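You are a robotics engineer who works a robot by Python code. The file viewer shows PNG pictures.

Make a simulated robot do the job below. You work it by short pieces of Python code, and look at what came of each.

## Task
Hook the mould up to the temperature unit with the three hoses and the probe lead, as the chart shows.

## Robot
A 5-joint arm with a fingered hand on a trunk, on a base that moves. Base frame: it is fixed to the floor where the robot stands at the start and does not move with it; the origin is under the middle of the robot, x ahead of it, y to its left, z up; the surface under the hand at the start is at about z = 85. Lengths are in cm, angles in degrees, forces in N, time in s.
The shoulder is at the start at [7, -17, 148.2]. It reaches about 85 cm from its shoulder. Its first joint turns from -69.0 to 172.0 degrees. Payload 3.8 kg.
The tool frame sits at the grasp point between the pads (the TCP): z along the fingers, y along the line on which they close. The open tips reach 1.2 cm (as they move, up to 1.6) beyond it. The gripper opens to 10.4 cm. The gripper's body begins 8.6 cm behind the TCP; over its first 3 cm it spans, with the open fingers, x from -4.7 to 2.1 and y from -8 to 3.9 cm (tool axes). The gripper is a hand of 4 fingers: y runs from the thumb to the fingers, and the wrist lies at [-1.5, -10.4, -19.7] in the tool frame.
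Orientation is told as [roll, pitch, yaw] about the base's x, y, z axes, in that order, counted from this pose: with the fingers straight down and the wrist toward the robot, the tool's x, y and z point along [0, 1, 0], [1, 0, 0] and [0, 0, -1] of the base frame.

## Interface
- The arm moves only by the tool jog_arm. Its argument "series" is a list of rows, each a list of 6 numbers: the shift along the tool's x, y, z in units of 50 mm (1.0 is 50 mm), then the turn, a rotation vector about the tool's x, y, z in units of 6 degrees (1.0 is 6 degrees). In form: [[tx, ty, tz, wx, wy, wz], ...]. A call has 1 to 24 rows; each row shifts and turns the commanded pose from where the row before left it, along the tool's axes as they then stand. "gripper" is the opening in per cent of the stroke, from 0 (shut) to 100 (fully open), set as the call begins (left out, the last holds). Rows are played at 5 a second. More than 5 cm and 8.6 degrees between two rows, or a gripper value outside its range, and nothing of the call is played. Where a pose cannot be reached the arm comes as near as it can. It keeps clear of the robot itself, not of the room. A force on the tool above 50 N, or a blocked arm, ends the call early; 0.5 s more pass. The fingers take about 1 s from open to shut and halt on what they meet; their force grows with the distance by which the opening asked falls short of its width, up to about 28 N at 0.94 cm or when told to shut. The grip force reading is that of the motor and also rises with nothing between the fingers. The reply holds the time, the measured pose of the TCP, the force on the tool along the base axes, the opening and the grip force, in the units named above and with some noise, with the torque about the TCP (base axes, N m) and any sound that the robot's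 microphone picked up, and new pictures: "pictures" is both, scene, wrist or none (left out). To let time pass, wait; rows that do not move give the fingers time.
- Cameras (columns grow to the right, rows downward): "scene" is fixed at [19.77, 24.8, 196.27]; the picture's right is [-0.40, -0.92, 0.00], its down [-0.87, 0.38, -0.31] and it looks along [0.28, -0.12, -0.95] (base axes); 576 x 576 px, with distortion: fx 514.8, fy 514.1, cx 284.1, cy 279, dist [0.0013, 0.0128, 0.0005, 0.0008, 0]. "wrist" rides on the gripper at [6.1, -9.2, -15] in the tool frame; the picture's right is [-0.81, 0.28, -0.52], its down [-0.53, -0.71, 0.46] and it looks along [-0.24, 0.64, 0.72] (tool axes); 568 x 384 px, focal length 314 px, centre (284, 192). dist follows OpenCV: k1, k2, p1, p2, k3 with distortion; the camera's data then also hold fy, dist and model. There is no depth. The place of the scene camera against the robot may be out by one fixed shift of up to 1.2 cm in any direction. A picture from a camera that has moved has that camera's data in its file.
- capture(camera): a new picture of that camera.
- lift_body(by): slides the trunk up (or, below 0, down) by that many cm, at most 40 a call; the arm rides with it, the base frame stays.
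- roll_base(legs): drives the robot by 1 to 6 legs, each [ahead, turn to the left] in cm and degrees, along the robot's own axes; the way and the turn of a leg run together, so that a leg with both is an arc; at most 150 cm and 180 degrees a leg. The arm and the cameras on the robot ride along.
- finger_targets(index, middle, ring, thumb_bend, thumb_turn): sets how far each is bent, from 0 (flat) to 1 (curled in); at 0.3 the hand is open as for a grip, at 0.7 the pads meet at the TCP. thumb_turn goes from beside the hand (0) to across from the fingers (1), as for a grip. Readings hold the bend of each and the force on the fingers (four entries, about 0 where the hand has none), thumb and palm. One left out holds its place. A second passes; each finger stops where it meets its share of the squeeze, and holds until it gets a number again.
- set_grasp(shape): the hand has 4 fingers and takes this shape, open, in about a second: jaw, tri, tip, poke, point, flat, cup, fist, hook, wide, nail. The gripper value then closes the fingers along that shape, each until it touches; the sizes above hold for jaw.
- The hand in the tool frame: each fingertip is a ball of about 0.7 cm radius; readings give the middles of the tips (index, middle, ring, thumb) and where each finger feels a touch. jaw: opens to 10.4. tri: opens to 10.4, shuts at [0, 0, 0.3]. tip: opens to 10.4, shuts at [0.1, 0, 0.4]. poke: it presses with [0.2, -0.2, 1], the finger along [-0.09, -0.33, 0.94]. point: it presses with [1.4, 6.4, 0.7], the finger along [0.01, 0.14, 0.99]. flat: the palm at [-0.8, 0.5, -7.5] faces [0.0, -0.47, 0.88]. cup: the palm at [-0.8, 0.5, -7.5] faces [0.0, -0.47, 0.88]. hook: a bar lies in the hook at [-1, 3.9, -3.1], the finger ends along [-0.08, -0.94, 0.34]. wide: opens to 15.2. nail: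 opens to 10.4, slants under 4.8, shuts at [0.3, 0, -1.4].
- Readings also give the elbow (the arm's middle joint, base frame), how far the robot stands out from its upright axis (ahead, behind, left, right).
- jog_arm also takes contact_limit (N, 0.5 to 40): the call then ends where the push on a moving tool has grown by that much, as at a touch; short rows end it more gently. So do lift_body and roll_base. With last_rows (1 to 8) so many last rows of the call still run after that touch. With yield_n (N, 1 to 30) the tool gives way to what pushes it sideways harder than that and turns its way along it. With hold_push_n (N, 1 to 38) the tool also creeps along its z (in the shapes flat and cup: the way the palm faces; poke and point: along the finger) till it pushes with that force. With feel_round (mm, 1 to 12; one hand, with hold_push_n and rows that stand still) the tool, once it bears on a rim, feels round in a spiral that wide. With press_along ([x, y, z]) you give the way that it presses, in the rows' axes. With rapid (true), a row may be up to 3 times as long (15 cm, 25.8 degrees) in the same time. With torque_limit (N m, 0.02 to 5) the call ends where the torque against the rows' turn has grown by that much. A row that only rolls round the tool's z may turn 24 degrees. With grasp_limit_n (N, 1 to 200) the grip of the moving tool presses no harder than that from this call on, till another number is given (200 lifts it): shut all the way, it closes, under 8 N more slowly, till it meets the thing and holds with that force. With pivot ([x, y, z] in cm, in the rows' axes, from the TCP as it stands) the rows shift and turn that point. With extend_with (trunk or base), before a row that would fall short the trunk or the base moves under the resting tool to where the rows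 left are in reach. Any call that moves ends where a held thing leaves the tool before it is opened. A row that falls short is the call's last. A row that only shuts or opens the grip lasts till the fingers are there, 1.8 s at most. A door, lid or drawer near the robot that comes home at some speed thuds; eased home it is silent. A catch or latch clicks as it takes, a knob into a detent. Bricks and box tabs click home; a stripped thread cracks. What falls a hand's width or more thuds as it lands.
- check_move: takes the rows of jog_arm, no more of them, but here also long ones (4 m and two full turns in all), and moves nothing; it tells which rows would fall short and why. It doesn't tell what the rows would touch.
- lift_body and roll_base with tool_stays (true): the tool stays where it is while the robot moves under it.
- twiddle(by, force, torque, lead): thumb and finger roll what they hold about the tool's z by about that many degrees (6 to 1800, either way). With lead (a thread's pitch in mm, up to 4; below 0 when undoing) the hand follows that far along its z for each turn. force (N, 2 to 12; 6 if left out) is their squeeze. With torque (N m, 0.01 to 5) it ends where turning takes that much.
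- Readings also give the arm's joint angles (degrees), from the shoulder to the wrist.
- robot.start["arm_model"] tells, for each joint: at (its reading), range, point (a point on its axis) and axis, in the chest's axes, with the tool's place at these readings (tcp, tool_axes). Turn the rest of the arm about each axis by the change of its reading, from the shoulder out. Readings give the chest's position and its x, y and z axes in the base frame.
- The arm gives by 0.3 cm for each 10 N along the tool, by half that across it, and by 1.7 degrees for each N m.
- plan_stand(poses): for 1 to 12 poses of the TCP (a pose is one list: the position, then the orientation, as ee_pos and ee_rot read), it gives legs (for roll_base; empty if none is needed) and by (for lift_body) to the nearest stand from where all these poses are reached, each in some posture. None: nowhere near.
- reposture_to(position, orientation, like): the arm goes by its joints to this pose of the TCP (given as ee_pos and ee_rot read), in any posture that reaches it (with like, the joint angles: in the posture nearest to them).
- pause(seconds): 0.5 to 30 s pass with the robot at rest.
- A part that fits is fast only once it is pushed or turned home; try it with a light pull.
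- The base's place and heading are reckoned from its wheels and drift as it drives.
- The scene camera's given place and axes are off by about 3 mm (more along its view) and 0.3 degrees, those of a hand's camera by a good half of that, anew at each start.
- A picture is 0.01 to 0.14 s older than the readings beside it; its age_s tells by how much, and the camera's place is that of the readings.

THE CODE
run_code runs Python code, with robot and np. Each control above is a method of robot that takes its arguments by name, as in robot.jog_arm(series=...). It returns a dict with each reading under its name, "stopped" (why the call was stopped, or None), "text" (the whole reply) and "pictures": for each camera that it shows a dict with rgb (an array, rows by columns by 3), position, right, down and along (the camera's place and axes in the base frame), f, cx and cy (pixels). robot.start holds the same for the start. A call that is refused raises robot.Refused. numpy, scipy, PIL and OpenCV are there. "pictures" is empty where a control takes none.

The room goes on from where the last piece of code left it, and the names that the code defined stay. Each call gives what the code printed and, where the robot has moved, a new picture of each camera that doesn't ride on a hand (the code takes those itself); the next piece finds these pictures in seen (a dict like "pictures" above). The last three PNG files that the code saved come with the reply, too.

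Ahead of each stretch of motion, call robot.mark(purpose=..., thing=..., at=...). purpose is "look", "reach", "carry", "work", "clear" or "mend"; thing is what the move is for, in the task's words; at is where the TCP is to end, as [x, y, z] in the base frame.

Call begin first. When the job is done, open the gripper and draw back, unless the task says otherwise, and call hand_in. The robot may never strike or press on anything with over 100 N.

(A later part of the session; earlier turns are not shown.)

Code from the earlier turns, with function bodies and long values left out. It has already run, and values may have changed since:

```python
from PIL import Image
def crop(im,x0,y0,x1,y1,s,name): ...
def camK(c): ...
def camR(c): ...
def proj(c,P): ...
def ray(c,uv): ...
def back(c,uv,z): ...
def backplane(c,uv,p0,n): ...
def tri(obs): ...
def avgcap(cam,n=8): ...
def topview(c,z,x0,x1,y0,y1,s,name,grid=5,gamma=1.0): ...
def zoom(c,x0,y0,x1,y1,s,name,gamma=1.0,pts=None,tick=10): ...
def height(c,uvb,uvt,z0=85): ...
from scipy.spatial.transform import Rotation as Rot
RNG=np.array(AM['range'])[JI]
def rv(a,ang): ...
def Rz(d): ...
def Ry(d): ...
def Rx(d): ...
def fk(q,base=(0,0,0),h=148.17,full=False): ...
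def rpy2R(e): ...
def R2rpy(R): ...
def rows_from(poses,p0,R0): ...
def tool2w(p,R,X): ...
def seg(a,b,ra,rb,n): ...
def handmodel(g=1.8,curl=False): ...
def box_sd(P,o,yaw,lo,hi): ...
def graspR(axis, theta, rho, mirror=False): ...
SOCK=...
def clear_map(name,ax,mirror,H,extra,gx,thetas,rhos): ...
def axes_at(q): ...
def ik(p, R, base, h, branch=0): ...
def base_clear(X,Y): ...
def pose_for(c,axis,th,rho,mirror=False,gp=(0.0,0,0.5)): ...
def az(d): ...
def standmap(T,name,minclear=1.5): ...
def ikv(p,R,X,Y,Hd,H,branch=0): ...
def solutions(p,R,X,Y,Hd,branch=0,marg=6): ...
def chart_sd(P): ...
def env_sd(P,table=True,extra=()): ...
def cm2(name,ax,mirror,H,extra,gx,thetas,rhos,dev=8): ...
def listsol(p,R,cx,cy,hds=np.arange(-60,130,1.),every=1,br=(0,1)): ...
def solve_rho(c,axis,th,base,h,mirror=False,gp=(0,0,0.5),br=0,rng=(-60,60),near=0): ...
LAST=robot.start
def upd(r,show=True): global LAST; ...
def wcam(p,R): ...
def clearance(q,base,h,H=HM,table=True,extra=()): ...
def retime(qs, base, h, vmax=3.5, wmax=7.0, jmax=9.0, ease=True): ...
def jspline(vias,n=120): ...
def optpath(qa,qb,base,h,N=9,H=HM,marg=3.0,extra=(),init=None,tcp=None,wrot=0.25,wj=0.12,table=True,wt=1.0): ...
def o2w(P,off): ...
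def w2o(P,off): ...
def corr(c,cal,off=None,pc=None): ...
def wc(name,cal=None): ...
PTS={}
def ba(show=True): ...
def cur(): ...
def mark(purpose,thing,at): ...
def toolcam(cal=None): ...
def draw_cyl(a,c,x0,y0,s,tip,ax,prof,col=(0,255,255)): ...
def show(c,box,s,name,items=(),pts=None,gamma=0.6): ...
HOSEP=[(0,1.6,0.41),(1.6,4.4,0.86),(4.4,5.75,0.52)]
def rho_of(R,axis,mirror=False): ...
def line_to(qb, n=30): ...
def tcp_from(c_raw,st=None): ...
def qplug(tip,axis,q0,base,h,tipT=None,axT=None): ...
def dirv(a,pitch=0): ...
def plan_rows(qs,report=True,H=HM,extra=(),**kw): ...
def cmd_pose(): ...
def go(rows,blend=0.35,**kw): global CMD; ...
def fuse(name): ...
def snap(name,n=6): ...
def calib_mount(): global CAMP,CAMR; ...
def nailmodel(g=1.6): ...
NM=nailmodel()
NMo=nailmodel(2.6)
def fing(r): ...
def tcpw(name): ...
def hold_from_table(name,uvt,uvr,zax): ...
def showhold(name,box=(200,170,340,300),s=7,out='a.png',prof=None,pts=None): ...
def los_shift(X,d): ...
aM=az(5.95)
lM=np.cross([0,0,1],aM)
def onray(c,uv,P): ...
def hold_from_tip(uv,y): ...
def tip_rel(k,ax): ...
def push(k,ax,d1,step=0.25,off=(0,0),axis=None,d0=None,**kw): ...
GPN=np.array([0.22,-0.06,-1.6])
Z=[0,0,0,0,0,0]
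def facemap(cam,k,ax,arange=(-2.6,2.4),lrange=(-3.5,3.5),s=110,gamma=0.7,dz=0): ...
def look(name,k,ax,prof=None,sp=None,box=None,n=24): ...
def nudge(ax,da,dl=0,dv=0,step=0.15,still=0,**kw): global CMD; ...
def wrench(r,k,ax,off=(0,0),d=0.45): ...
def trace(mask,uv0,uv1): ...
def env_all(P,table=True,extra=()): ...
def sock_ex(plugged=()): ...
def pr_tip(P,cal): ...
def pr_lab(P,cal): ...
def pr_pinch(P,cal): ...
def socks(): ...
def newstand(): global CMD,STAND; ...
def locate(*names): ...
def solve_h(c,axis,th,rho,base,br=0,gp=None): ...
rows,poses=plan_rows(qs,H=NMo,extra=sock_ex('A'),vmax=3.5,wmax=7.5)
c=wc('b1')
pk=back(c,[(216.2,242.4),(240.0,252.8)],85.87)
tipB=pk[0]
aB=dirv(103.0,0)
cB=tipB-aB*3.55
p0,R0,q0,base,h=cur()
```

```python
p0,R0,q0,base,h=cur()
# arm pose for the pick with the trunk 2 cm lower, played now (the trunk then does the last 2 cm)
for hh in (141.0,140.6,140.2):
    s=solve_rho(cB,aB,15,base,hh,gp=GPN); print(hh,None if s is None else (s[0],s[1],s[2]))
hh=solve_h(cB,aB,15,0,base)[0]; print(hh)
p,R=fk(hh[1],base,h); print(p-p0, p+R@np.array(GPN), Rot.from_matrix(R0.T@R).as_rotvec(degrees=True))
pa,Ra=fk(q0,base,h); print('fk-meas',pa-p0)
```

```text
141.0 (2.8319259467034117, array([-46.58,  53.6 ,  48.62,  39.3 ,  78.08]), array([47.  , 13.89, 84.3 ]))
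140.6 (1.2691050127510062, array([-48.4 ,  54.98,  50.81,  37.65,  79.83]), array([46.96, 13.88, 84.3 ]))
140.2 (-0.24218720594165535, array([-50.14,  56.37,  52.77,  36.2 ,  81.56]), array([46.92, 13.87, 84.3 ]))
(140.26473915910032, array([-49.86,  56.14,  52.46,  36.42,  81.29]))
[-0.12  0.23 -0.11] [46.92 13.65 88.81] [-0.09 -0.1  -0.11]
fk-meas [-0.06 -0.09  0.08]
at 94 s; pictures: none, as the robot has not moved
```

```python
p0,R0,q0,base,h=cur()
p,R=fk(hh[1],base,h); pa,Ra=fk(q0,base,h)
r=go(rows_from([(p0+(p-pa)+(pa-p0),R)],p0,R0))
r=upd(robot.lift_body(by=-3.1,contact_limit=3)); CMD=None
p0,R0,q0,base,h=cur(); print('pinch',p0+R0@np.array(GPN),cB)
mark('reach','blue hose, near plug',p0)
r=upd(robot.jog_arm(series=[Z],gripper=0,grasp_limit_n=6,hold_push_n=3)); fing(r)
r=upd(robot.jog_arm(series=[Z,Z],grasp_limit_n=20)); fing(r); CMD=None
c=snap('b2'); show(c,(190,160,330,300),7,'a.png',[(tipB,aB,HOSEP)],gamma=0.6)
```

```text
t 94.5 stop None pos [45.58, 13.97, 87.31] rot [15.0, -0.1, 13.2] F [-0.6, -0.6, 0.1] gap 2.36 gf 0.1
   q [-49.8, 56.0, 52.1, 36.9, 80.9] base [3.66, 56.76, 33.3] chest [3.76, 57.11, 143.16]
   | joints allow a turn about the tool's z of: [0.0, 0.0]
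   meas-cmd [-0.13 -0.15  0.1 ] [-0.   -0.   -0.33]
t 97.0 stop the force on the tool changed by as much as was asked; the commanded pose is now the measured one pos [45.73, 14.03, 84.37] rot [15.0, -0.1, 13.2] F [0.3, -1.3, 2.9] gap 2.36 gf 0.0
   q [-49.9, 56.3, 52.0, 37.1, 81.1] base [3.66, 56.76, 33.3] chest [3.85, 57.15, 140.2]
   | touch: [-, [-0.95, 0.11, -2.38], -, -]
pinch [46.94 13.56 85.97] [46.91 13.66 85.9 ]
t 98.8 stop None pos [45.6, 14.05, 84.24] rot [15.0, -0.1, 13.2] F [0.1, -1.5, 5.0] gap 1.33 gf 6.0
   q [-49.9, 56.1, 52.2, 36.8, 80.9] base [3.66, 56.76, 33.3] chest [3.81, 57.17, 140.21]
   | touch: [[0.3, 1.06, -1.29], -, -, [0.09, -1.11, -1.35]]
   | joints allow a turn about the tool's z of: [0.0, 0.0]
  ff [8.4, 0.0, 0.1, 0.0, 9.7, 0.1] tips [0.38, 1.24, -1.38] [0.28, -1.5, -1.59] touch [[0.3, 1.06, -1.29], None, None, [0.09, -1.11, -1.35]] bend [0.74, 1.0, 1.0, 0.5, 1.0]
t 99.6 stop None pos [45.65, 14.14, 84.28] rot [15.0, -0.2, 13.2] F [-0.2, -0.3, 3.0] gap 1.15 gf 19.9
   q [-49.8, 56.0, 52.3, 36.7, 80.9] base [3.66, 56.76, 33.3] chest [3.79, 57.06, 140.21]
   | mean force: [0.01, -0.33, 3.66]
   | touch: [[0.26, 0.9, -1.42], -, -, [0.18, -0.9, -1.64]]
   | joints allow a turn about the tool's z of: [0.0, 0.0]
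  ff [23.3, 0.0, 0.0, 0.0, 21.3, 0.0] tips [0.43, 1.26, -1.43] [0.14, -1.33, -1.54] touch [[0.26, 0.9, -1.42], None, None, [0.18, -0.9, -1.64]] bend [0.74, 1.0, 1.0, 0.5, 1.0]
at 100 s; pictures: scene, a.png
```

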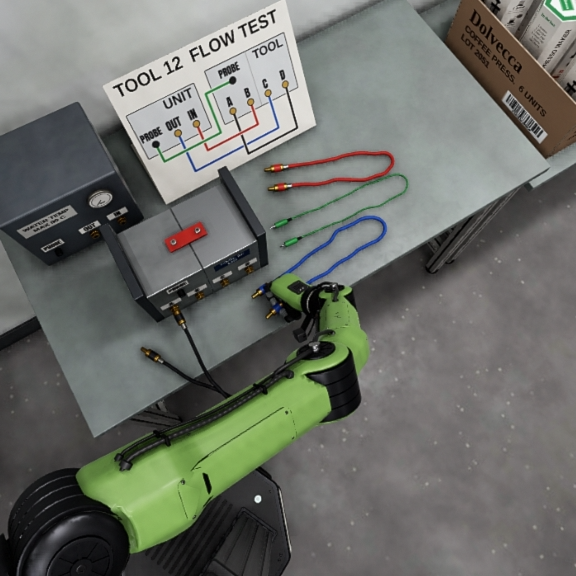

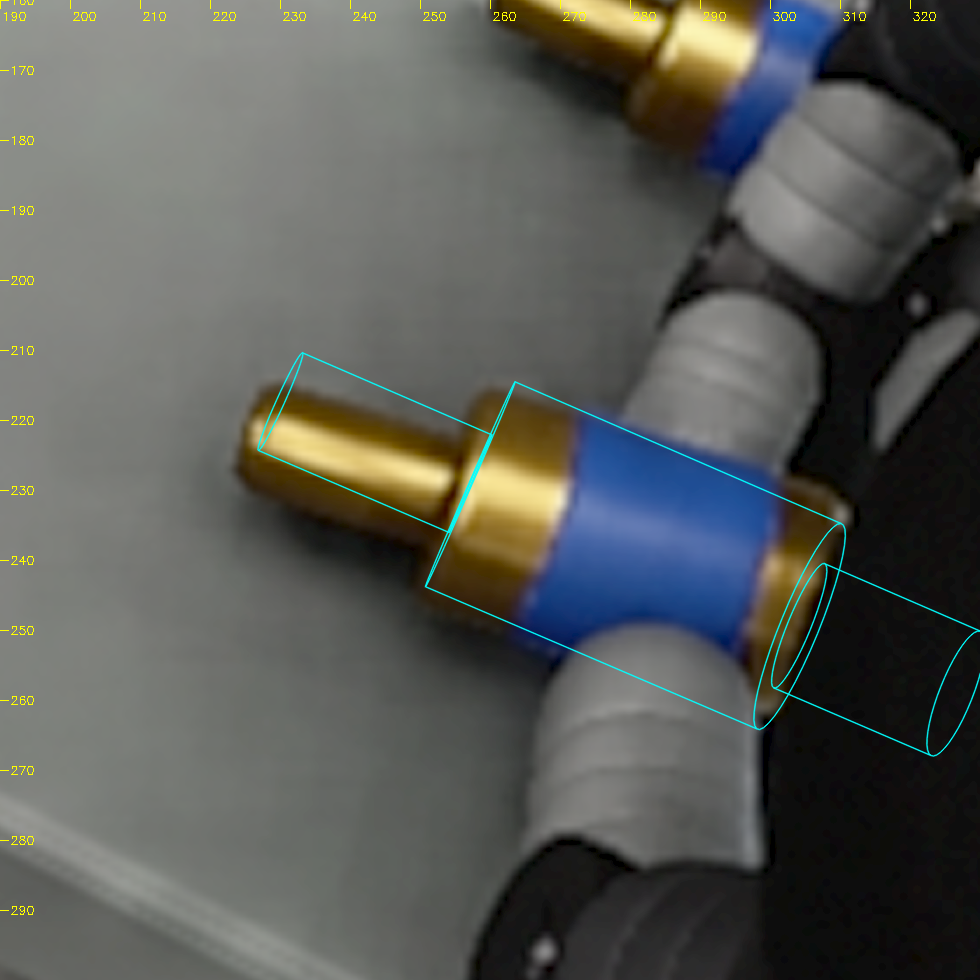

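```python
for zax in (85.87,86.1):
    HOLD=hold_from_table('b2',(225.5,222.3),(303,245.0),zax); print(HOLD)
    t=(np.array(GPN)-HOLD['tip'])@HOLD['ax']; print('closest to pinch',HOLD['tip']+t*HOLD['ax'],t)
    showhold('b2',(200,190,330,290),8,'a.png' if zax<86 else 'b.png')
print(HOSEP)
```

```text
{'tip': array([ 3.77, -0.38, -0.67]), 'ax': array([ 0.96, -0.14,  0.26])}
closest to pinch [ 0.25  0.12 -1.61] -3.676319049271397
{'tip': array([ 3.8 , -0.52, -0.89]), 'ax': array([ 0.96, -0.14,  0.26])}
closest to pinch [ 0.29 -0.02 -1.84] -3.673690896211306
[(0, 1.6, 0.41), (1.6, 4.4, 0.86), (4.4, 5.75, 0.52)]
at 100 s; pictures: a.png, b.png
```

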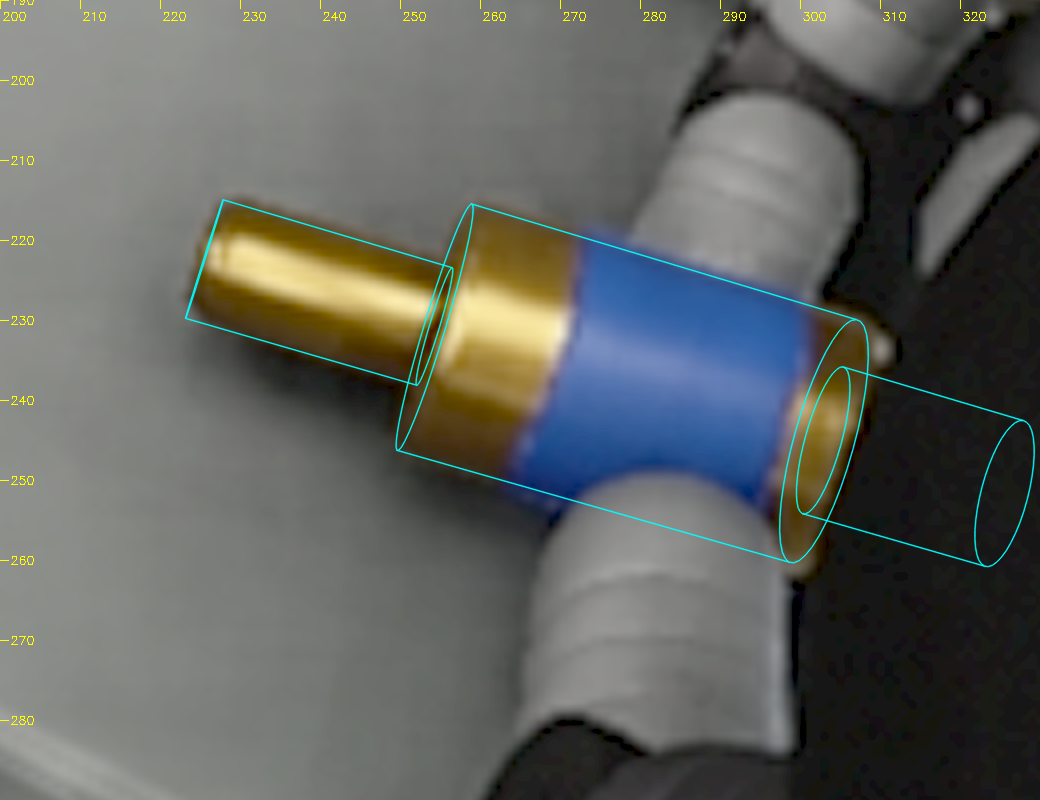

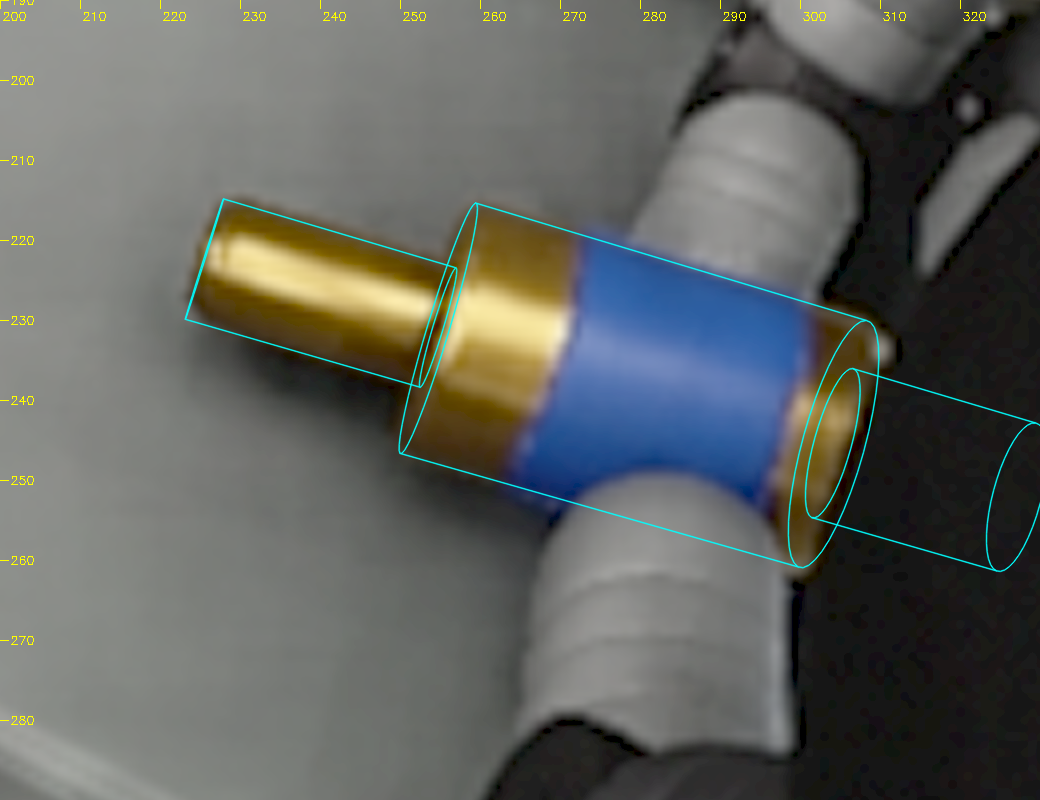

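```python
HOLD=hold_from_table('b2',(225.5,222.3),(303,245.0),85.93)
p0,R0,q0,base,h=cur()
ex=sock_ex(('A',))
for d in (-3,-0.8,1.6,3.2):
    q=qplug(SOCK['C']+aM*d,aM,np.array([-37,49,102,-85,145.]),base,h); p,R=fk(q,base,h)
    print(d,q,'rho',rho_of(R,aM) if True else '',clearance(q,base,h,NM,extra=ex))
print(RNG)
# far plug pick clearance
aF=dirv(105,0); cF=PTS['B1t']+np.array([-0.05,0.3,0])-aF*3.55
for th in (5,10,15):
  for rho in (0,5,10,15):
    p,R=pose_for(cF,aF,th,rho,False,GPN); P=tool2w(p,R,NMo[:,:3]); d=env_sd(P,False,ex)-NMo[:,3]
    print(th,rho,d.min().round(2),d.argmin(),(P[:,2]-NMo[:,3]-85.03).min().round(2))
```

```text
-3 [-38.03  46.35 103.97 -90.31 151.38] rho 10.348275934698664 (np.float64(2.862806948810049), np.float64(8.951080766090696))
-0.8 [-33.95  46.01 101.05 -90.5  148.39] rho 10.760640596827654 (np.float64(0.8604158869735266), np.float64(6.758771396169186))
1.6 [-29.5   45.63  97.62 -90.27 145.16] rho 10.917857435917266 (np.float64(-0.29936214768847624), np.float64(4.397638903167428))
3.2 [-26.52  45.35  95.19 -89.9  143.02] rho 10.866131727820813 (np.float64(-0.28900993947178866), np.float64(2.8542489297763005))
[[ -66.  170.]
 [ -23.  147.]
 [   2.  144.]
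 [-115.  115.]
 [-172.  172.]]
5 0 -1.19 7 -0.08
5 5 -1.16 5 -0.27
5 10 -1.13 5 -0.45
5 15 -0.81 5 -0.72
10 0 -1.0 7 -0.08
10 5 -1.0 5 -0.27
10 10 -0.97 5 -0.45
10 15 -0.7 5 -0.72
15 0 -0.74 7 -0.08
15 5 -0.79 5 -0.27
15 10 -0.78 5 -0.45
15 15 -0.55 5 -0.73
at 100 s; pictures: none, as the robot has not moved
```

```python
for d in (-0.8,0.5,1.6,2.2):
    q=qplug(SOCK['C']+aM*d,aM,np.array([-37,49,102,-85,145.]),base,h); p,R=fk(q,base,h)
    P=tool2w(p,R,NM[:,:3]); D=env_all(P,True,ex)-NM[:,3]; m=D.min(0); idx=np.argsort(m)[:4]
    print(d,[(int(i),NM[i].round(1).tolist(),int(D[:,i].argmin()),round(m[i],2),P[i].round(1).tolist()) for i in idx])
```

```text
-0.8 [(58, [6.2, -9.6, -15.5, 1.8], 2, np.float64(0.86), [52.7, 33.8, 102.9]), (59, [4.7, -9.4, -16.0, 1.5], 2, np.float64(2.63), [51.0, 33.6, 102.9]), (28, [0.2, -1.7, -1.5, 0.8], 6, np.float64(3.27), [50.4, 23.8, 89.1]), (29, [0.2, -2.8, -1.8, 0.9], 6, np.float64(3.34), [50.4, 24.9, 89.3])]
0.5 [(58, [6.2, -9.6, -15.5, 1.8], 2, np.float64(-0.06), [53.9, 33.9, 102.8]), (59, [4.7, -9.4, -16.0, 1.5], 2, np.float64(1.46), [52.3, 33.8, 102.9]), (30, [0.2, -3.8, -2.2, 1.0], 11, np.float64(2.19), [51.6, 26.1, 89.4]), (31, [0.2, -3.8, -2.2, 1.0], 11, np.float64(2.19), [51.6, 26.1, 89.4])]
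1.6 [(58, [6.2, -9.6, -15.5, 1.8], 2, np.float64(-0.3), [55.0, 34.1, 102.8]), (59, [4.7, -9.4, -16.0, 1.5], 2, np.float64(0.6), [53.4, 33.9, 102.9]), (30, [0.2, -3.8, -2.2, 1.0], 11, np.float64(1.29), [52.7, 26.2, 89.4]), (31, [0.2, -3.8, -2.2, 1.0], 11, np.float64(1.29), [52.7, 26.2, 89.4])]
2.2 [(58, [6.2, -9.6, -15.5, 1.8], 2, np.float64(-0.3), [55.6, 34.1, 102.8]), (59, [4.7, -9.4, -16.0, 1.5], 2, np.float64(0.25), [54.0, 34.0, 102.9]), (30, [0.2, -3.8, -2.2, 1.0], 11, np.float64(0.86), [53.3, 26.3, 89.4]), (31, [0.2, -3.8, -2.2, 1.0], 11, np.float64(0.86), [53.3, 26.3, 89.4])]
at 100 s; pictures: none, as the robot has not moved
```

```python
for hx in (136,140,142,144,146,148.2):
  for d in (1.8,):
    q=qplug(SOCK['C']+aM*d,aM,np.array([-37,49,102,-85,145.]),base,hx); p,R=fk(q,base,hx)
    P=tool2w(p,R,NM[:,:3]); D=env_all(P,True,ex)-NM[:,3]; m=D.min(0); idx=np.argsort(m)[:3]
    print(hx,q,round(rho_of(R,aM),1),clearance(q,base,hx,NM,extra=ex)[1].round(1),[(int(i),int(D[:,i].argmin()),float(round(m[i],2)),P[i].round(1).tolist()) for i in idx])
```

```text
136 [-31.03  49.49 104.28 -99.04 146.1 ] 15.8 4.0 [(58, 2, -1.33, [55.1, 35.2, 101.8]), (59, 2, -0.17, [53.5, 35.0, 101.9]), (30, 11, 1.18, [52.9, 26.2, 89.1])]
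140 [-29.24  45.79  97.7  -90.68 144.96] 11.2 4.2 [(58, 2, -0.35, [55.2, 34.1, 102.8]), (59, 2, 0.43, [53.6, 34.0, 102.9]), (30, 11, 1.14, [52.9, 26.2, 89.4])]
142 [-28.11  43.98  94.04 -86.44 144.21] 8.9 4.4 [(58, 2, 0.09, [55.3, 33.6, 103.2]), (59, 2, 0.78, [53.6, 33.5, 103.3]), (30, 11, 1.14, [52.9, 26.2, 89.6])]
144 [-26.81  42.19  90.11 -82.16 143.35] 6.8 4.7 [(58, 2, 0.48, [55.3, 33.1, 103.6]), (59, 2, 1.13, [53.7, 33.0, 103.7]), (30, 11, 1.15, [52.9, 26.2, 89.7])]
146 [-25.32  40.44  85.88 -77.82 142.38] 4.8 5.0 [(58, 2, 0.85, [55.4, 32.6, 104.0]), (30, 11, 1.17, [52.9, 26.2, 89.8]), (31, 11, 1.17, [52.9, 26.2, 89.8])]
148.2 [-23.44  38.56  80.81 -72.96 141.2 ] 2.7 5.3 [(30, 11, 1.2, [52.9, 26.2, 90.0]), (31, 11, 1.2, [52.9, 26.2, 90.0]), (58, 2, 1.21, [55.5, 32.1, 104.3])]
at 100 s; pictures: none, as the robot has not moved
```

```python
mark('carry','blue hose, near plug to port C',SOCK['C']-aM*4.5+[0,0,-1.5])
r=upd(robot.lift_body(by=7.5)); CMD=None; fing(r)
c=snap('b3'); showhold('b3',(200,190,330,290),8,'a.png')
```

```text
t 101.2 stop None pos [45.57, 14.14, 91.6] rot [15.1, -0.1, 13.2] F [0.8, 0.4, -0.6] gap 1.12 gf 19.9
   q [-49.8, 56.0, 52.4, 36.8, 80.9] base [3.66, 56.76, 33.3] chest [3.78, 57.05, 147.68]
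   | touch: [[0.37, 0.85, -1.44], -, -, [0.18, -0.9, -1.66]]
  ff [19.2, 0.1, 0.0, 0.0, 19.2, 0.0] tips [0.43, 1.26, -1.43] [0.24, -1.3, -1.57] touch [[0.37, 0.85, -1.44], None, None, [0.18, -0.9, -1.66]] bend [0.74, 1.0, 1.0, 0.5, 1.0]
at 101 s; pictures: scene, a.png
```

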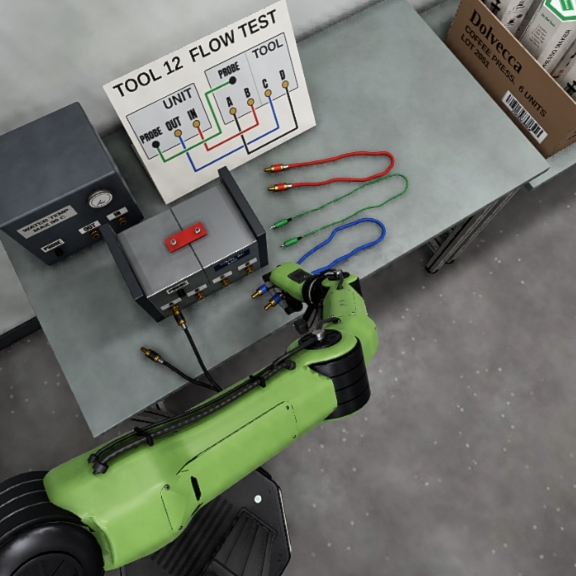

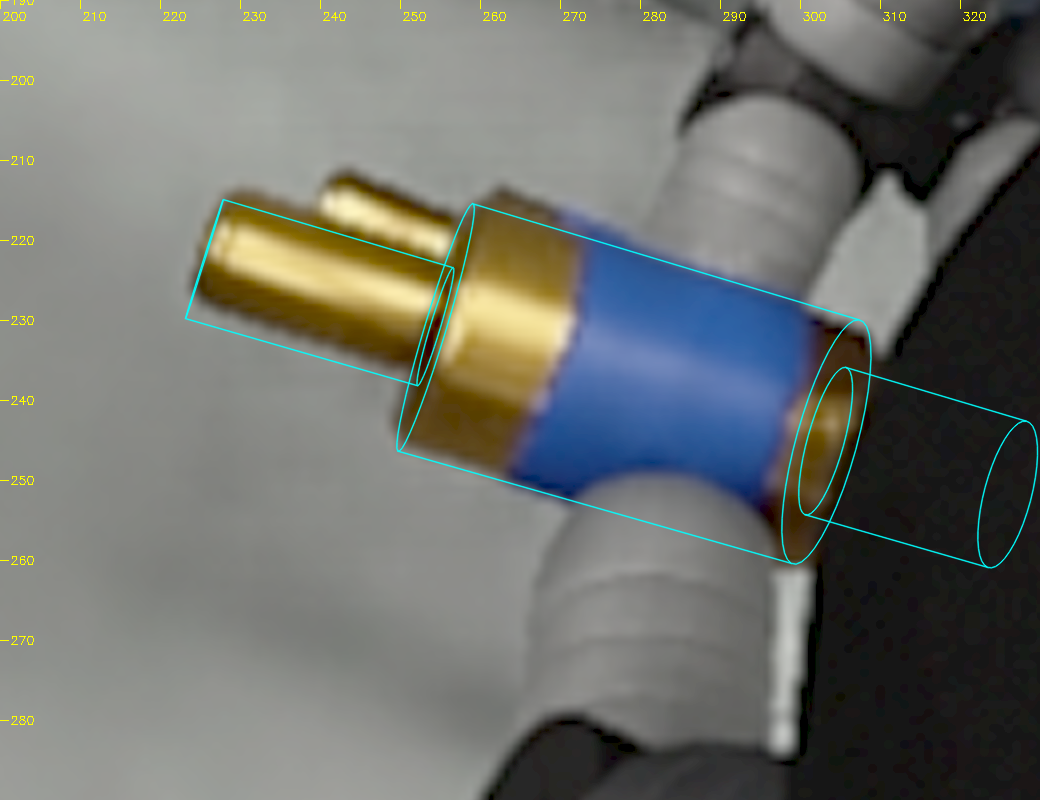

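```python
def withplug(H=NM,prof=HOSEP):
    S=[np.r_[HOLD['tip']-HOLD['ax']*t,r_] for a_,b_,r_ in prof for t in np.linspace(a_+r_*0.9,b_-r_*0.5,2)]
    return np.vstack([H,np.repeat(np.array(S),2,axis=0)])
p0,R0,q0,base,h=cur()
qa=qplug(SOCK['C']+aM*(-3.0)+[0,0,0.3],aM,np.array([-30,40,85,-75,145.]),base,h)
qb=qplug(SOCK['C']+aM*(-0.9)+lM*(-0.05)+[0,0,-0.1],aM,qa,base,h)
qs=optpath(q0,qa,base,h,H=withplug(),marg=2.0,extra=ex)
qs=jspline(np.vstack([qs[::10],qs[-1:],(qa+qb)/2,qb]))
rows,poses=plan_rows(qs,H=withplug(),extra=ex,vmax=2.0,wmax=6.5)
for p,R in poses[::2]: print((p+R@HOLD['tip']).round(1),(R@HOLD['ax']).round(2),(p+R@np.array(GPN)).round(1))
```

```text
rows 20 max [0.24 0.17 0.13 0.46 0.16 1.05] hand clear 0.7 at 19 arm 7.7
[46.  17.5 93.1] [-0.32  0.95  0.01] [47. 14. 93.]
[47.3 18.5 92.1] [-0.13  0.99  0.02] [47.6 14.8 91.9]
[48.6 19.4 91.1] [0.09 1.   0.01] [48.2 15.8 91. ]
[49.7 20.1 90.3] [ 0.3   0.95 -0.01] [48.4 16.7 90.3]
[50.5 20.7 89.8] [ 0.5   0.87 -0.03] [48.6 17.6 89.9]
[51.2 21.2 89.6] [ 0.68  0.74 -0.04] [48.6 18.6 89.7]
[51.6 21.5 89.5] [ 0.82  0.57 -0.04] [48.5 19.5 89.6]
[51.8 21.8 89.6] [ 0.92  0.38 -0.02] [48.4 20.5 89.6]
[51.4 21.6 89.7] [ 0.98  0.18 -0.02] [47.8 21.1 89.6]
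[53.3 22.3 89.5] [0.99 0.1  0.  ] [49.6 22.1 89.5]
at 101 s; pictures: none, as the robot has not moved
```

```python
def smoothq(qs,sig=6):
    from scipy.ndimage import gaussian_filter1d
    n=len(qs); pad=np.vstack([2*qs[0]-qs[:0:-1],qs,2*qs[-1]-qs[-2::-1]])
    return gaussian_filter1d(pad,sig,axis=0)[n-1:2*n-1]
qa=qplug(SOCK['C']+aM*(-2.2)+lM*(-0.15),dirv(12,0),qa,base,h)
qs=optpath(q0,qa,base,h,H=withplug(),marg=1.5,extra=ex)
qs=smoothq(jspline(np.vstack([qs[::10],qs[-1:],qb])),5)
rows,poses=plan_rows(qs,H=withplug(),extra=ex,vmax=2.0,wmax=6.5)
T=np.array([p+R@HOLD['tip'] for p,R in poses]); print(T.round(1)[-8:])
assert (np.diff(T@aM)>-0.02).all()
r=go(rows); fing(r)
c,cs=look('b4','C',aM); showhold('b4',(200,170,330,290),8,'b.png',pts=[SOCK['C']])
```

```text
rows 19 max [0.11 0.09 0.13 0.41 0.13 1.02] hand clear 0.7 at 18 arm 7.7
[[51.9 21.4 89.4]
 [52.2 21.5 89.4]
 [52.4 21.7 89.4]
 [52.5 21.8 89.4]
 [52.6 21.9 89.4]
 [53.  22.  89.5]
 [53.6 22.2 89.4]
 [53.9 22.4 89.4]]
t 106.0 stop None pos [49.25, 22.32, 87.7] rot [15.1, -0.4, -92.1] F [0.0, 0.2, -0.2] gap 1.01 gf 19.9
   q [-28.3, 39.0, 85.1, -73.5, 144.4] base [3.66, 56.76, 33.3] chest [3.79, 57.06, 147.81]
   | touch: [[0.61, 0.85, -1.39], -, -, [0.33, -0.9, -1.51]]
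   | joints allow a turn about the tool's z of: [0.0, 0.0]
   meas-cmd [ 0.    0.03 -0.04] [0.16 0.   0.15]
  ff [18.8, 0.1, 0.0, 0.0, 18.5, 0.0] tips [0.75, 1.22, -1.26] [0.24, -1.3, -1.57] touch [[0.61, 0.85, -1.39], None, None, [0.33, -0.9, -1.51]] bend [0.74, 1.0, 1.0, 0.5, 1.0]
model tip rel [-0.88 -0.01 -0.14] wrist cam (a,l,v) [-1.02  9.01 14.35] scene cam [-35.05   5.48 105.94]
e_perp (l,v) 0.8468977490173005 -0.5317557735553318
at 106 s; pictures: scene, a.png, b.png
```

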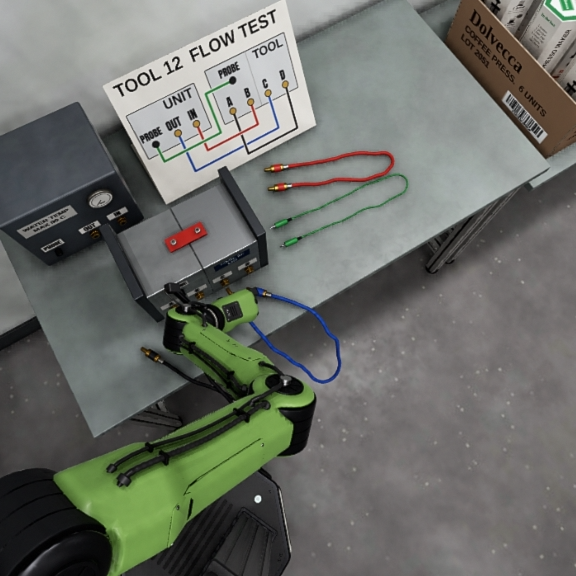

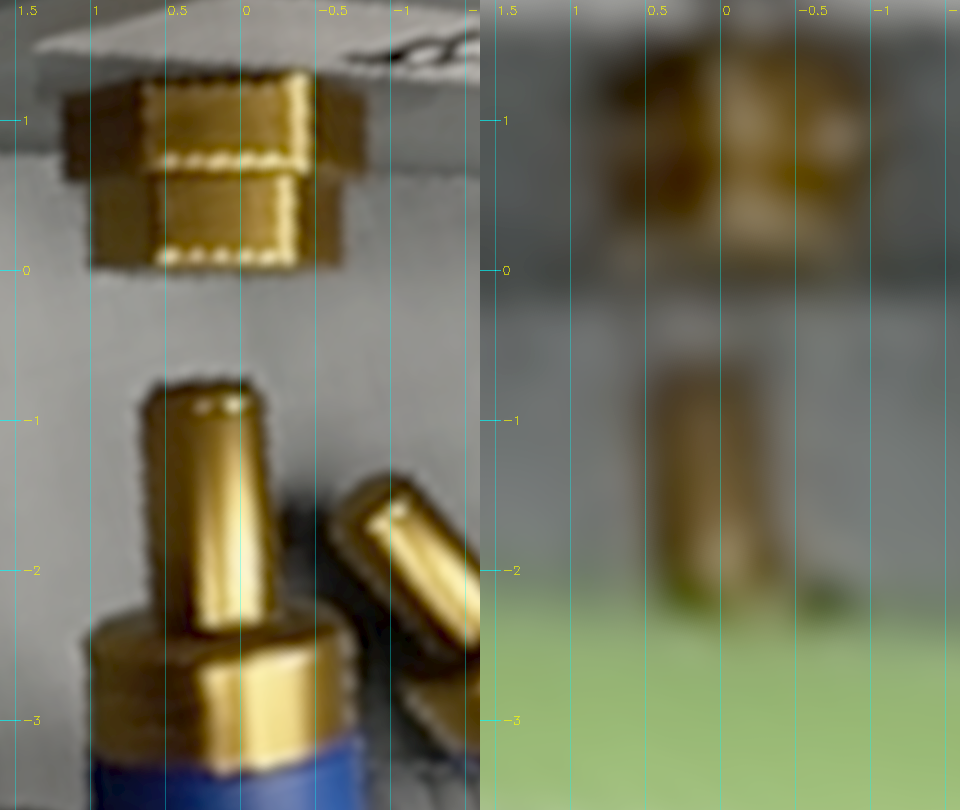

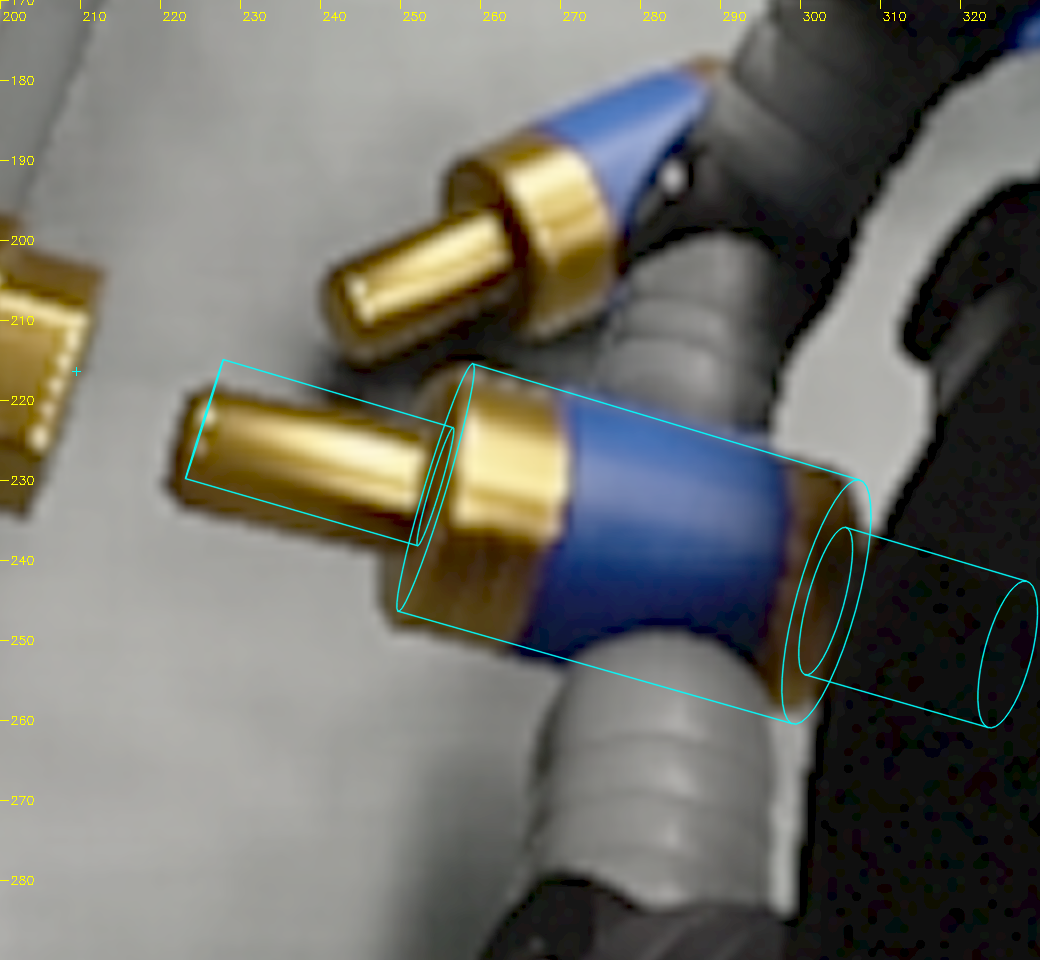

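```python
def sethold(name,k,ax,rel,yaw,pitch):
    global HOLD
    p,R=tcpw(name); l=np.cross([0,0,1],ax); t=SOCK[k]+ax*rel[0]+l*rel[1]+np.array([0,0,rel[2]])
    a=ax+l*np.tan(np.radians(yaw))+np.array([0,0,np.tan(np.radians(pitch))]); a/=np.linalg.norm(a)
    HOLD=dict(tip=R.T@(t-p),ax=R.T@a); print(HOLD)
sethold('b4','C',aM,(-0.73,0.17,0.1),4,-0.5)
mark('work','blue hose plug into port C',SOCK['C']-aM*1.9+[0,0,-1.7])
print(tip_rel('C',aM))
r=push('C',aM,0.45,step=0.2,d0=-0.6,contact_limit=5,grasp_limit_n=28)
F=wrench(r,'C',aM)
c,cs=look('b5','C',aM)
```

```text
{'tip': array([ 3.96, -0.61, -0.92]), 'ax': array([ 0.94, -0.21,  0.26])}
[-0.75  0.14  0.1 ]
t 108.0 stop stopped in row 6: the force on the tool changed by as much as was asked; the commanded pose now lies on the row's line, as far along as the tool got pos [50.28, 22.4, 87.68] rot [15.6, -1.0, -96.1] F [-1.6, -0.9, -0.2] gap 1.01 gf 27.8
   q [-24.9, 38.0, 82.9, -76.3, 145.4] base [3.66, 56.76, 33.3] chest [3.74, 57.06, 147.81]
   | touch: [[0.29, 0.82, -1.46], -, -, [0.17, -0.89, -1.71]]
   | joints allow a turn about the tool's z of: [0.0, 0.0]
   | stopped in row 6: the force on the tool changed by as much as was asked; the commanded pose now lies on the row's line, as far along as the tool got
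   meas-cmd [-0.17 -0.13  0.11] [-0.05 -0.07 -0.04]
  ff [26.2, 0.0, 0.1, 0.0, 25.6, 0.0] tips [0.25, 1.17, -1.4] [0.24, -1.3, -1.57] touch [[0.29, 0.82, -1.46], None, None, [0.17, -0.89, -1.71]] bend [0.74, 1.0, 1.0, 0.5, 1.0]
  tip rel [ 0.27 -0.11  0.1 ] F(a,l,v) [-1.68 -0.73 -0.2 ] T [0.01, -0.04, -0.02]
  F [-1.68 -0.73 -0.2 ] M about hole [-0.01 -0.02  0.01]
model tip rel [ 0.21 -0.04  0.09] wrist cam (a,l,v) [ 0.43  8.96 14.24] scene cam [-35.05   5.48 105.94]
e_perp (l,v) 0.8463004086449922 -0.5327059398273302
at 108 s; pictures: scene, a.png
```

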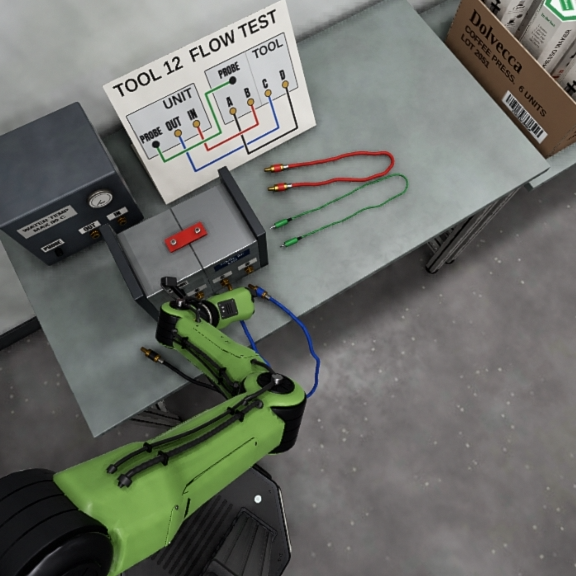

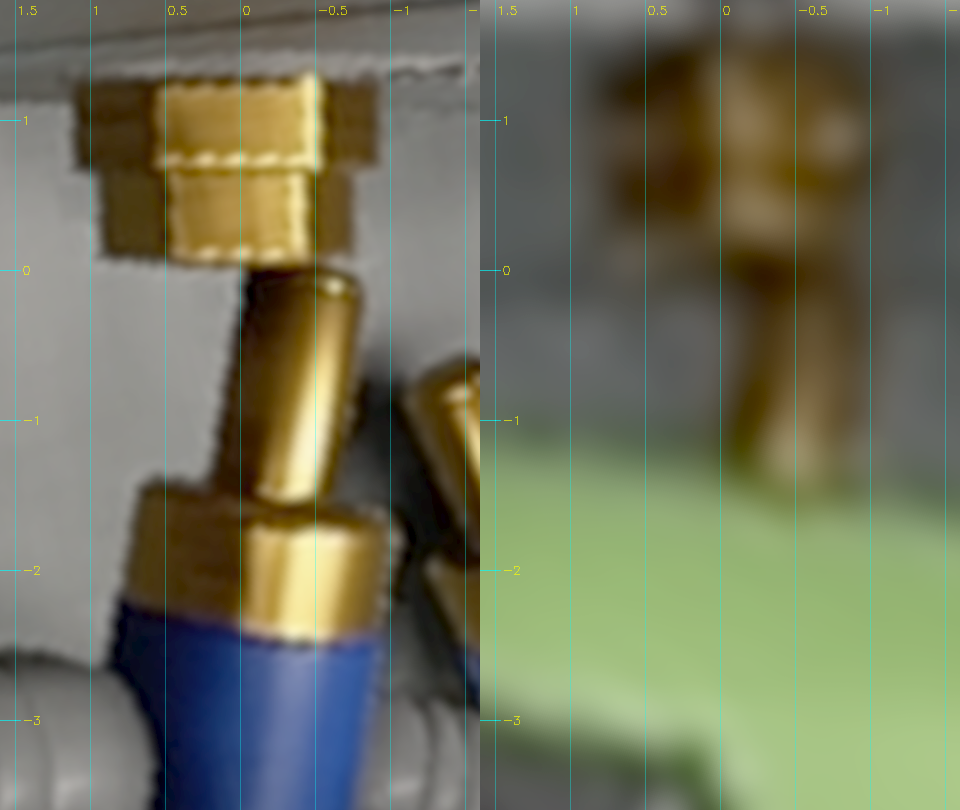

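```python
sethold('b5','C',aM,(0.03,-0.53,0.1),-10,-0.5)
p0,R0,q0,base,h=cur()
q1=qplug(SOCK['C']+aM*(-0.25)+lM*(-0.45),dirv(5.95-8,0),q0,base,h)
q2=qplug(SOCK['C']+aM*(-0.35)+lM*(-0.2),dirv(5.95-4,0),q1,base,h)
q3=qplug(SOCK['C']+aM*(-0.3),aM,q2,base,h)
r=go(rows_from([fk(q,base,h) for q in (q1,q2,q3)],*cmd_pose())); fing(r)
c,cs=look('b6','C',aM)
```

```text
{'tip': array([ 3.89, -0.09, -0.95]), 'ax': array([ 0.96, -0.03,  0.28])}
t 109.3 stop None pos [49.85, 22.5, 87.47] rot [16.1, 1.9, -86.5] F [1.1, -0.1, -1.1] gap 1.0 gf 27.9
   q [-30.5, 40.1, 85.4, -66.9, 142.8] base [3.66, 56.76, 33.3] chest [3.79, 57.08, 147.81]
   | touch: [[0.22, 0.81, -1.52], -, -, [0.2, -0.98, -1.71]]
   | joints allow a turn about the tool's z of: [0.0, 0.0]
   meas-cmd [ 0.01  0.05 -0.07] [0.19 0.1  0.4 ]
  ff [26.1, 0.0, 0.0, 0.1, 25.6, 0.1] tips [0.25, 1.17, -1.4] [0.24, -1.3, -1.57] touch [[0.22, 0.81, -1.52], None, None, [0.2, -0.98, -1.71]] bend [0.74, 1.0, 1.0, 0.5, 1.0]
model tip rel [-0.26  0.04 -0.07] wrist cam (a,l,v) [-1.6   8.75 14.5 ] scene cam [-35.05   5.48 105.94]
e_perp (l,v) 0.8561628973787468 -0.5167060026282154
at 109 s; pictures: scene, a.png
```

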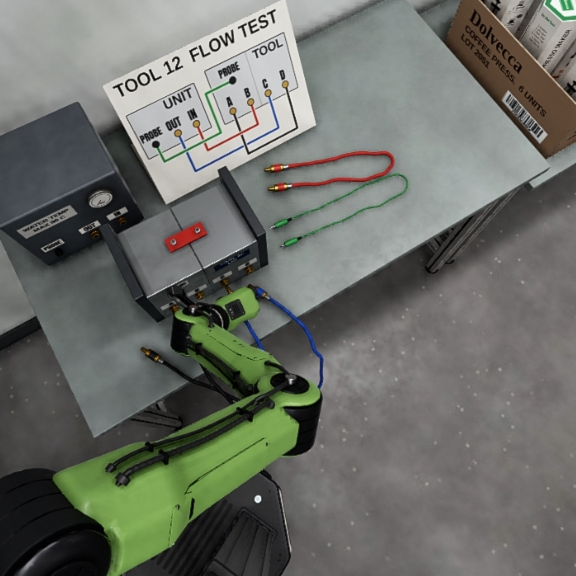

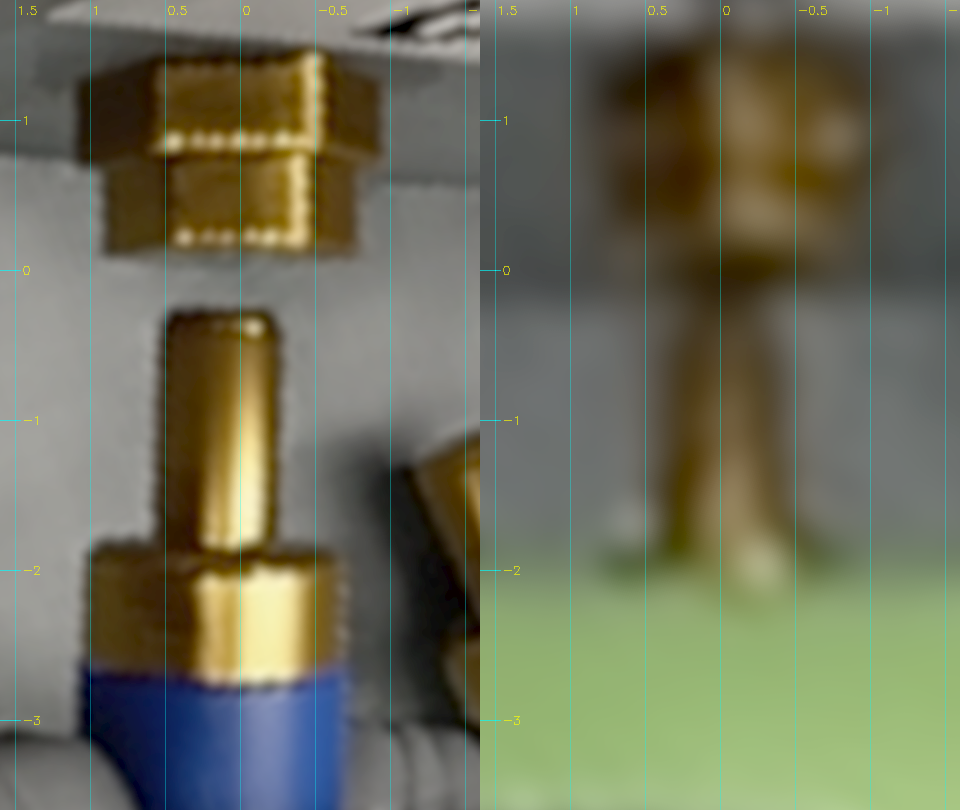

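```python
r=push('C',aM,0.75,step=0.2,d0=-0.3,contact_limit=6)
F=wrench(r,'C',aM)
c,cs=look('b7','C',aM)
```

```text
t 110.9 stop None pos [50.75, 22.53, 87.56] rot [15.9, 1.5, -86.1] F [-4.7, -2.0, -0.6] gap 1.01 gf 27.9
   q [-28.9, 40.1, 84.1, -67.0, 141.2] base [3.66, 56.75, 33.3] chest [3.59, 56.97, 147.94]
   | touch: [[0.38, 0.81, -1.46], -, -, [0.17, -0.87, -1.67]]
   | joints allow a turn about the tool's z of: [0.0, 0.0]
   meas-cmd [-0.14 -0.01  0.02] [ 0.23 -0.12 -0.  ]
  ff [26.2, 0.1, 0.0, 0.1, 25.4, 0.0] tips [0.25, 1.17, -1.4] [0.24, -1.3, -1.57] touch [[0.38, 0.81, -1.46], None, None, [0.17, -0.87, -1.67]] bend [0.74, 1.0, 1.0, 0.5, 1.0]
  tip rel [ 0.61 -0.    0.02] F(a,l,v) [-4.88 -1.5  -0.6 ] T [0.02, -0.08, 0.0]
  F [-4.88 -1.51 -0.6 ] M about hole [-0.02 -0.01  0.05]
model tip rel [ 0.6   0.03 -0.04] wrist cam (a,l,v) [-0.74  8.83 14.47] scene cam [-35.05   5.48 105.94]
e_perp (l,v) 0.8535500708148953 -0.5210108219719501
at 111 s; pictures: scene, a.png
```

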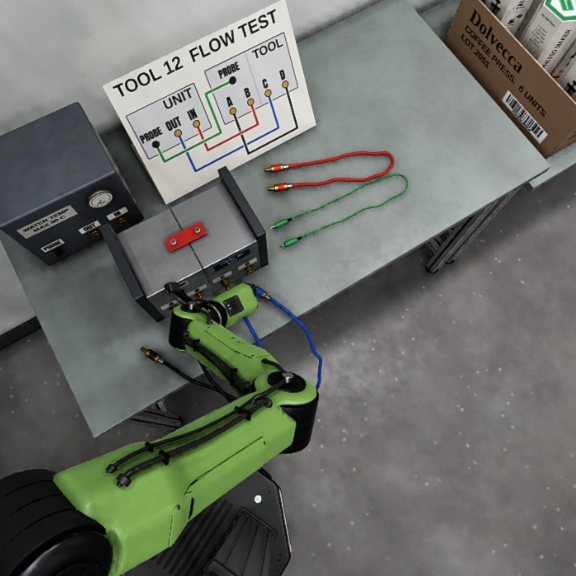

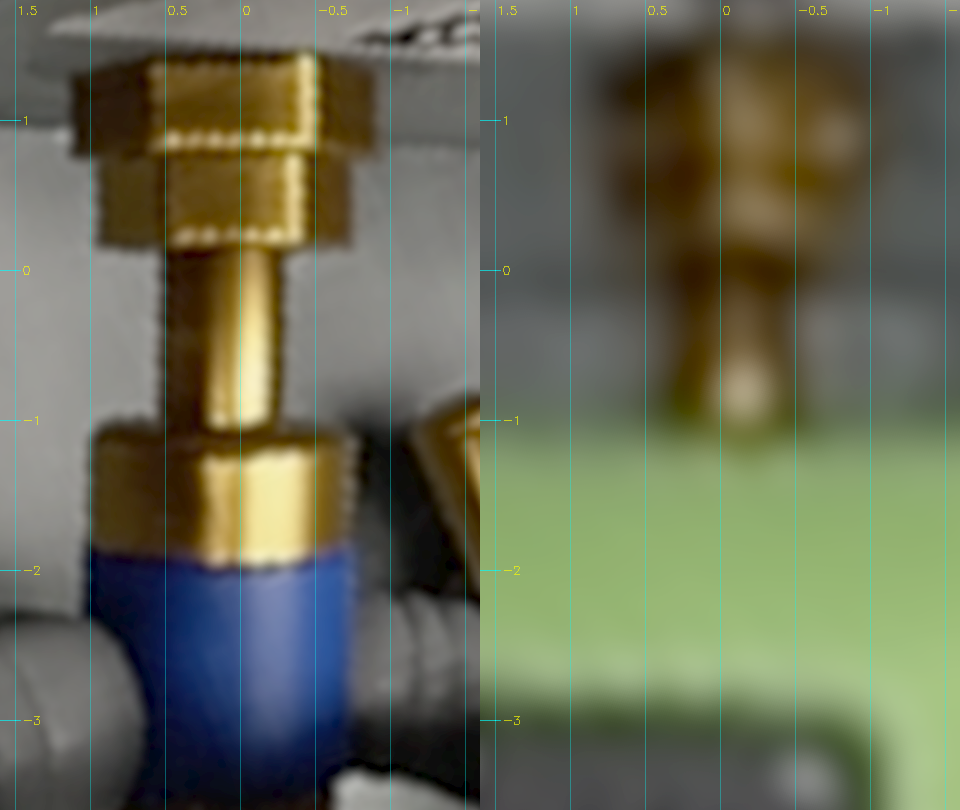

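```python
def pushl(k,ax,path,step=0.15,still=0,**kw):
    # path: list of (d,l,v) commanded places of the plug's tip relative to the mouth
    p0,R0,q0,base,h=cur(); l=np.cross([0,0,1],ax); q=q0; poses=[]; path=np.array(path,float)
    for A_,B_ in zip(path[:-1],path[1:]):
        n=max(1,int(np.ceil(np.linalg.norm(B_-A_)/step)))
        for t in np.linspace(0,1,n+1)[1:]:
            x=A_+(B_-A_)*t; q=qplug(SOCK[k]+ax*x[0]+l*x[1]+np.array([0,0,x[2]]),ax,q,base,h); poses.append(fk(q,base,h))
    r=go(rows_from(poses,*cmd_pose())+[Z]*still,blend=0,**kw); fing(r); print('  tip rel',tip_rel(k,ax)); wrench(r,k,ax,d=0.5); return r
r=pushl('C',aM,[(0.75,0,0),(2.0,0.4,-0.15)],still=2)
c,cs=look('b8','C',aM,n=6)
```

```text
t 113.4 stop None pos [51.28, 22.61, 87.33] rot [15.9, 1.2, -86.6] F [-12.7, -5.8, 2.2] gap 1.04 gf 28.6
   q [-26.9, 39.6, 82.5, -67.3, 140.1] base [3.66, 56.75, 33.3] chest [3.46, 56.94, 147.98]
   | mean force: [-13.07, -5.33, 2.51]
   | touch: [[0.38, 0.88, -1.58], -, -, [0.17, -0.77, -1.82]]
   | joints allow a turn about the tool's z of: [0.0, 0.0]
   meas-cmd [-0.81 -0.46 -0.06] [-0.44 -0.1   0.33]
  ff [29.7, 0.0, 0.1, 0.0, 25.9, 0.0] tips [0.25, 1.17, -1.4] [-0.03, -1.26, -1.65] touch [[0.38, 0.88, -1.58], None, None, [0.17, -0.77, -1.82]] bend [0.74, 1.0, 1.0, 0.5, 1.0]
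  tip rel [ 1.15  0.   -0.21]
  F [-13.54  -3.97   2.51] M about hole [-0.03  0.15  0.02]
model tip rel [ 1.24  0.04 -0.17] wrist cam (a,l,v) [-0.05  8.92 14.3 ] scene cam [-35.05   5.48 105.94]
e_perp (l,v) 0.8486273042275077 -0.5289912083575238
at 113 s; pictures: scene, a.png
```

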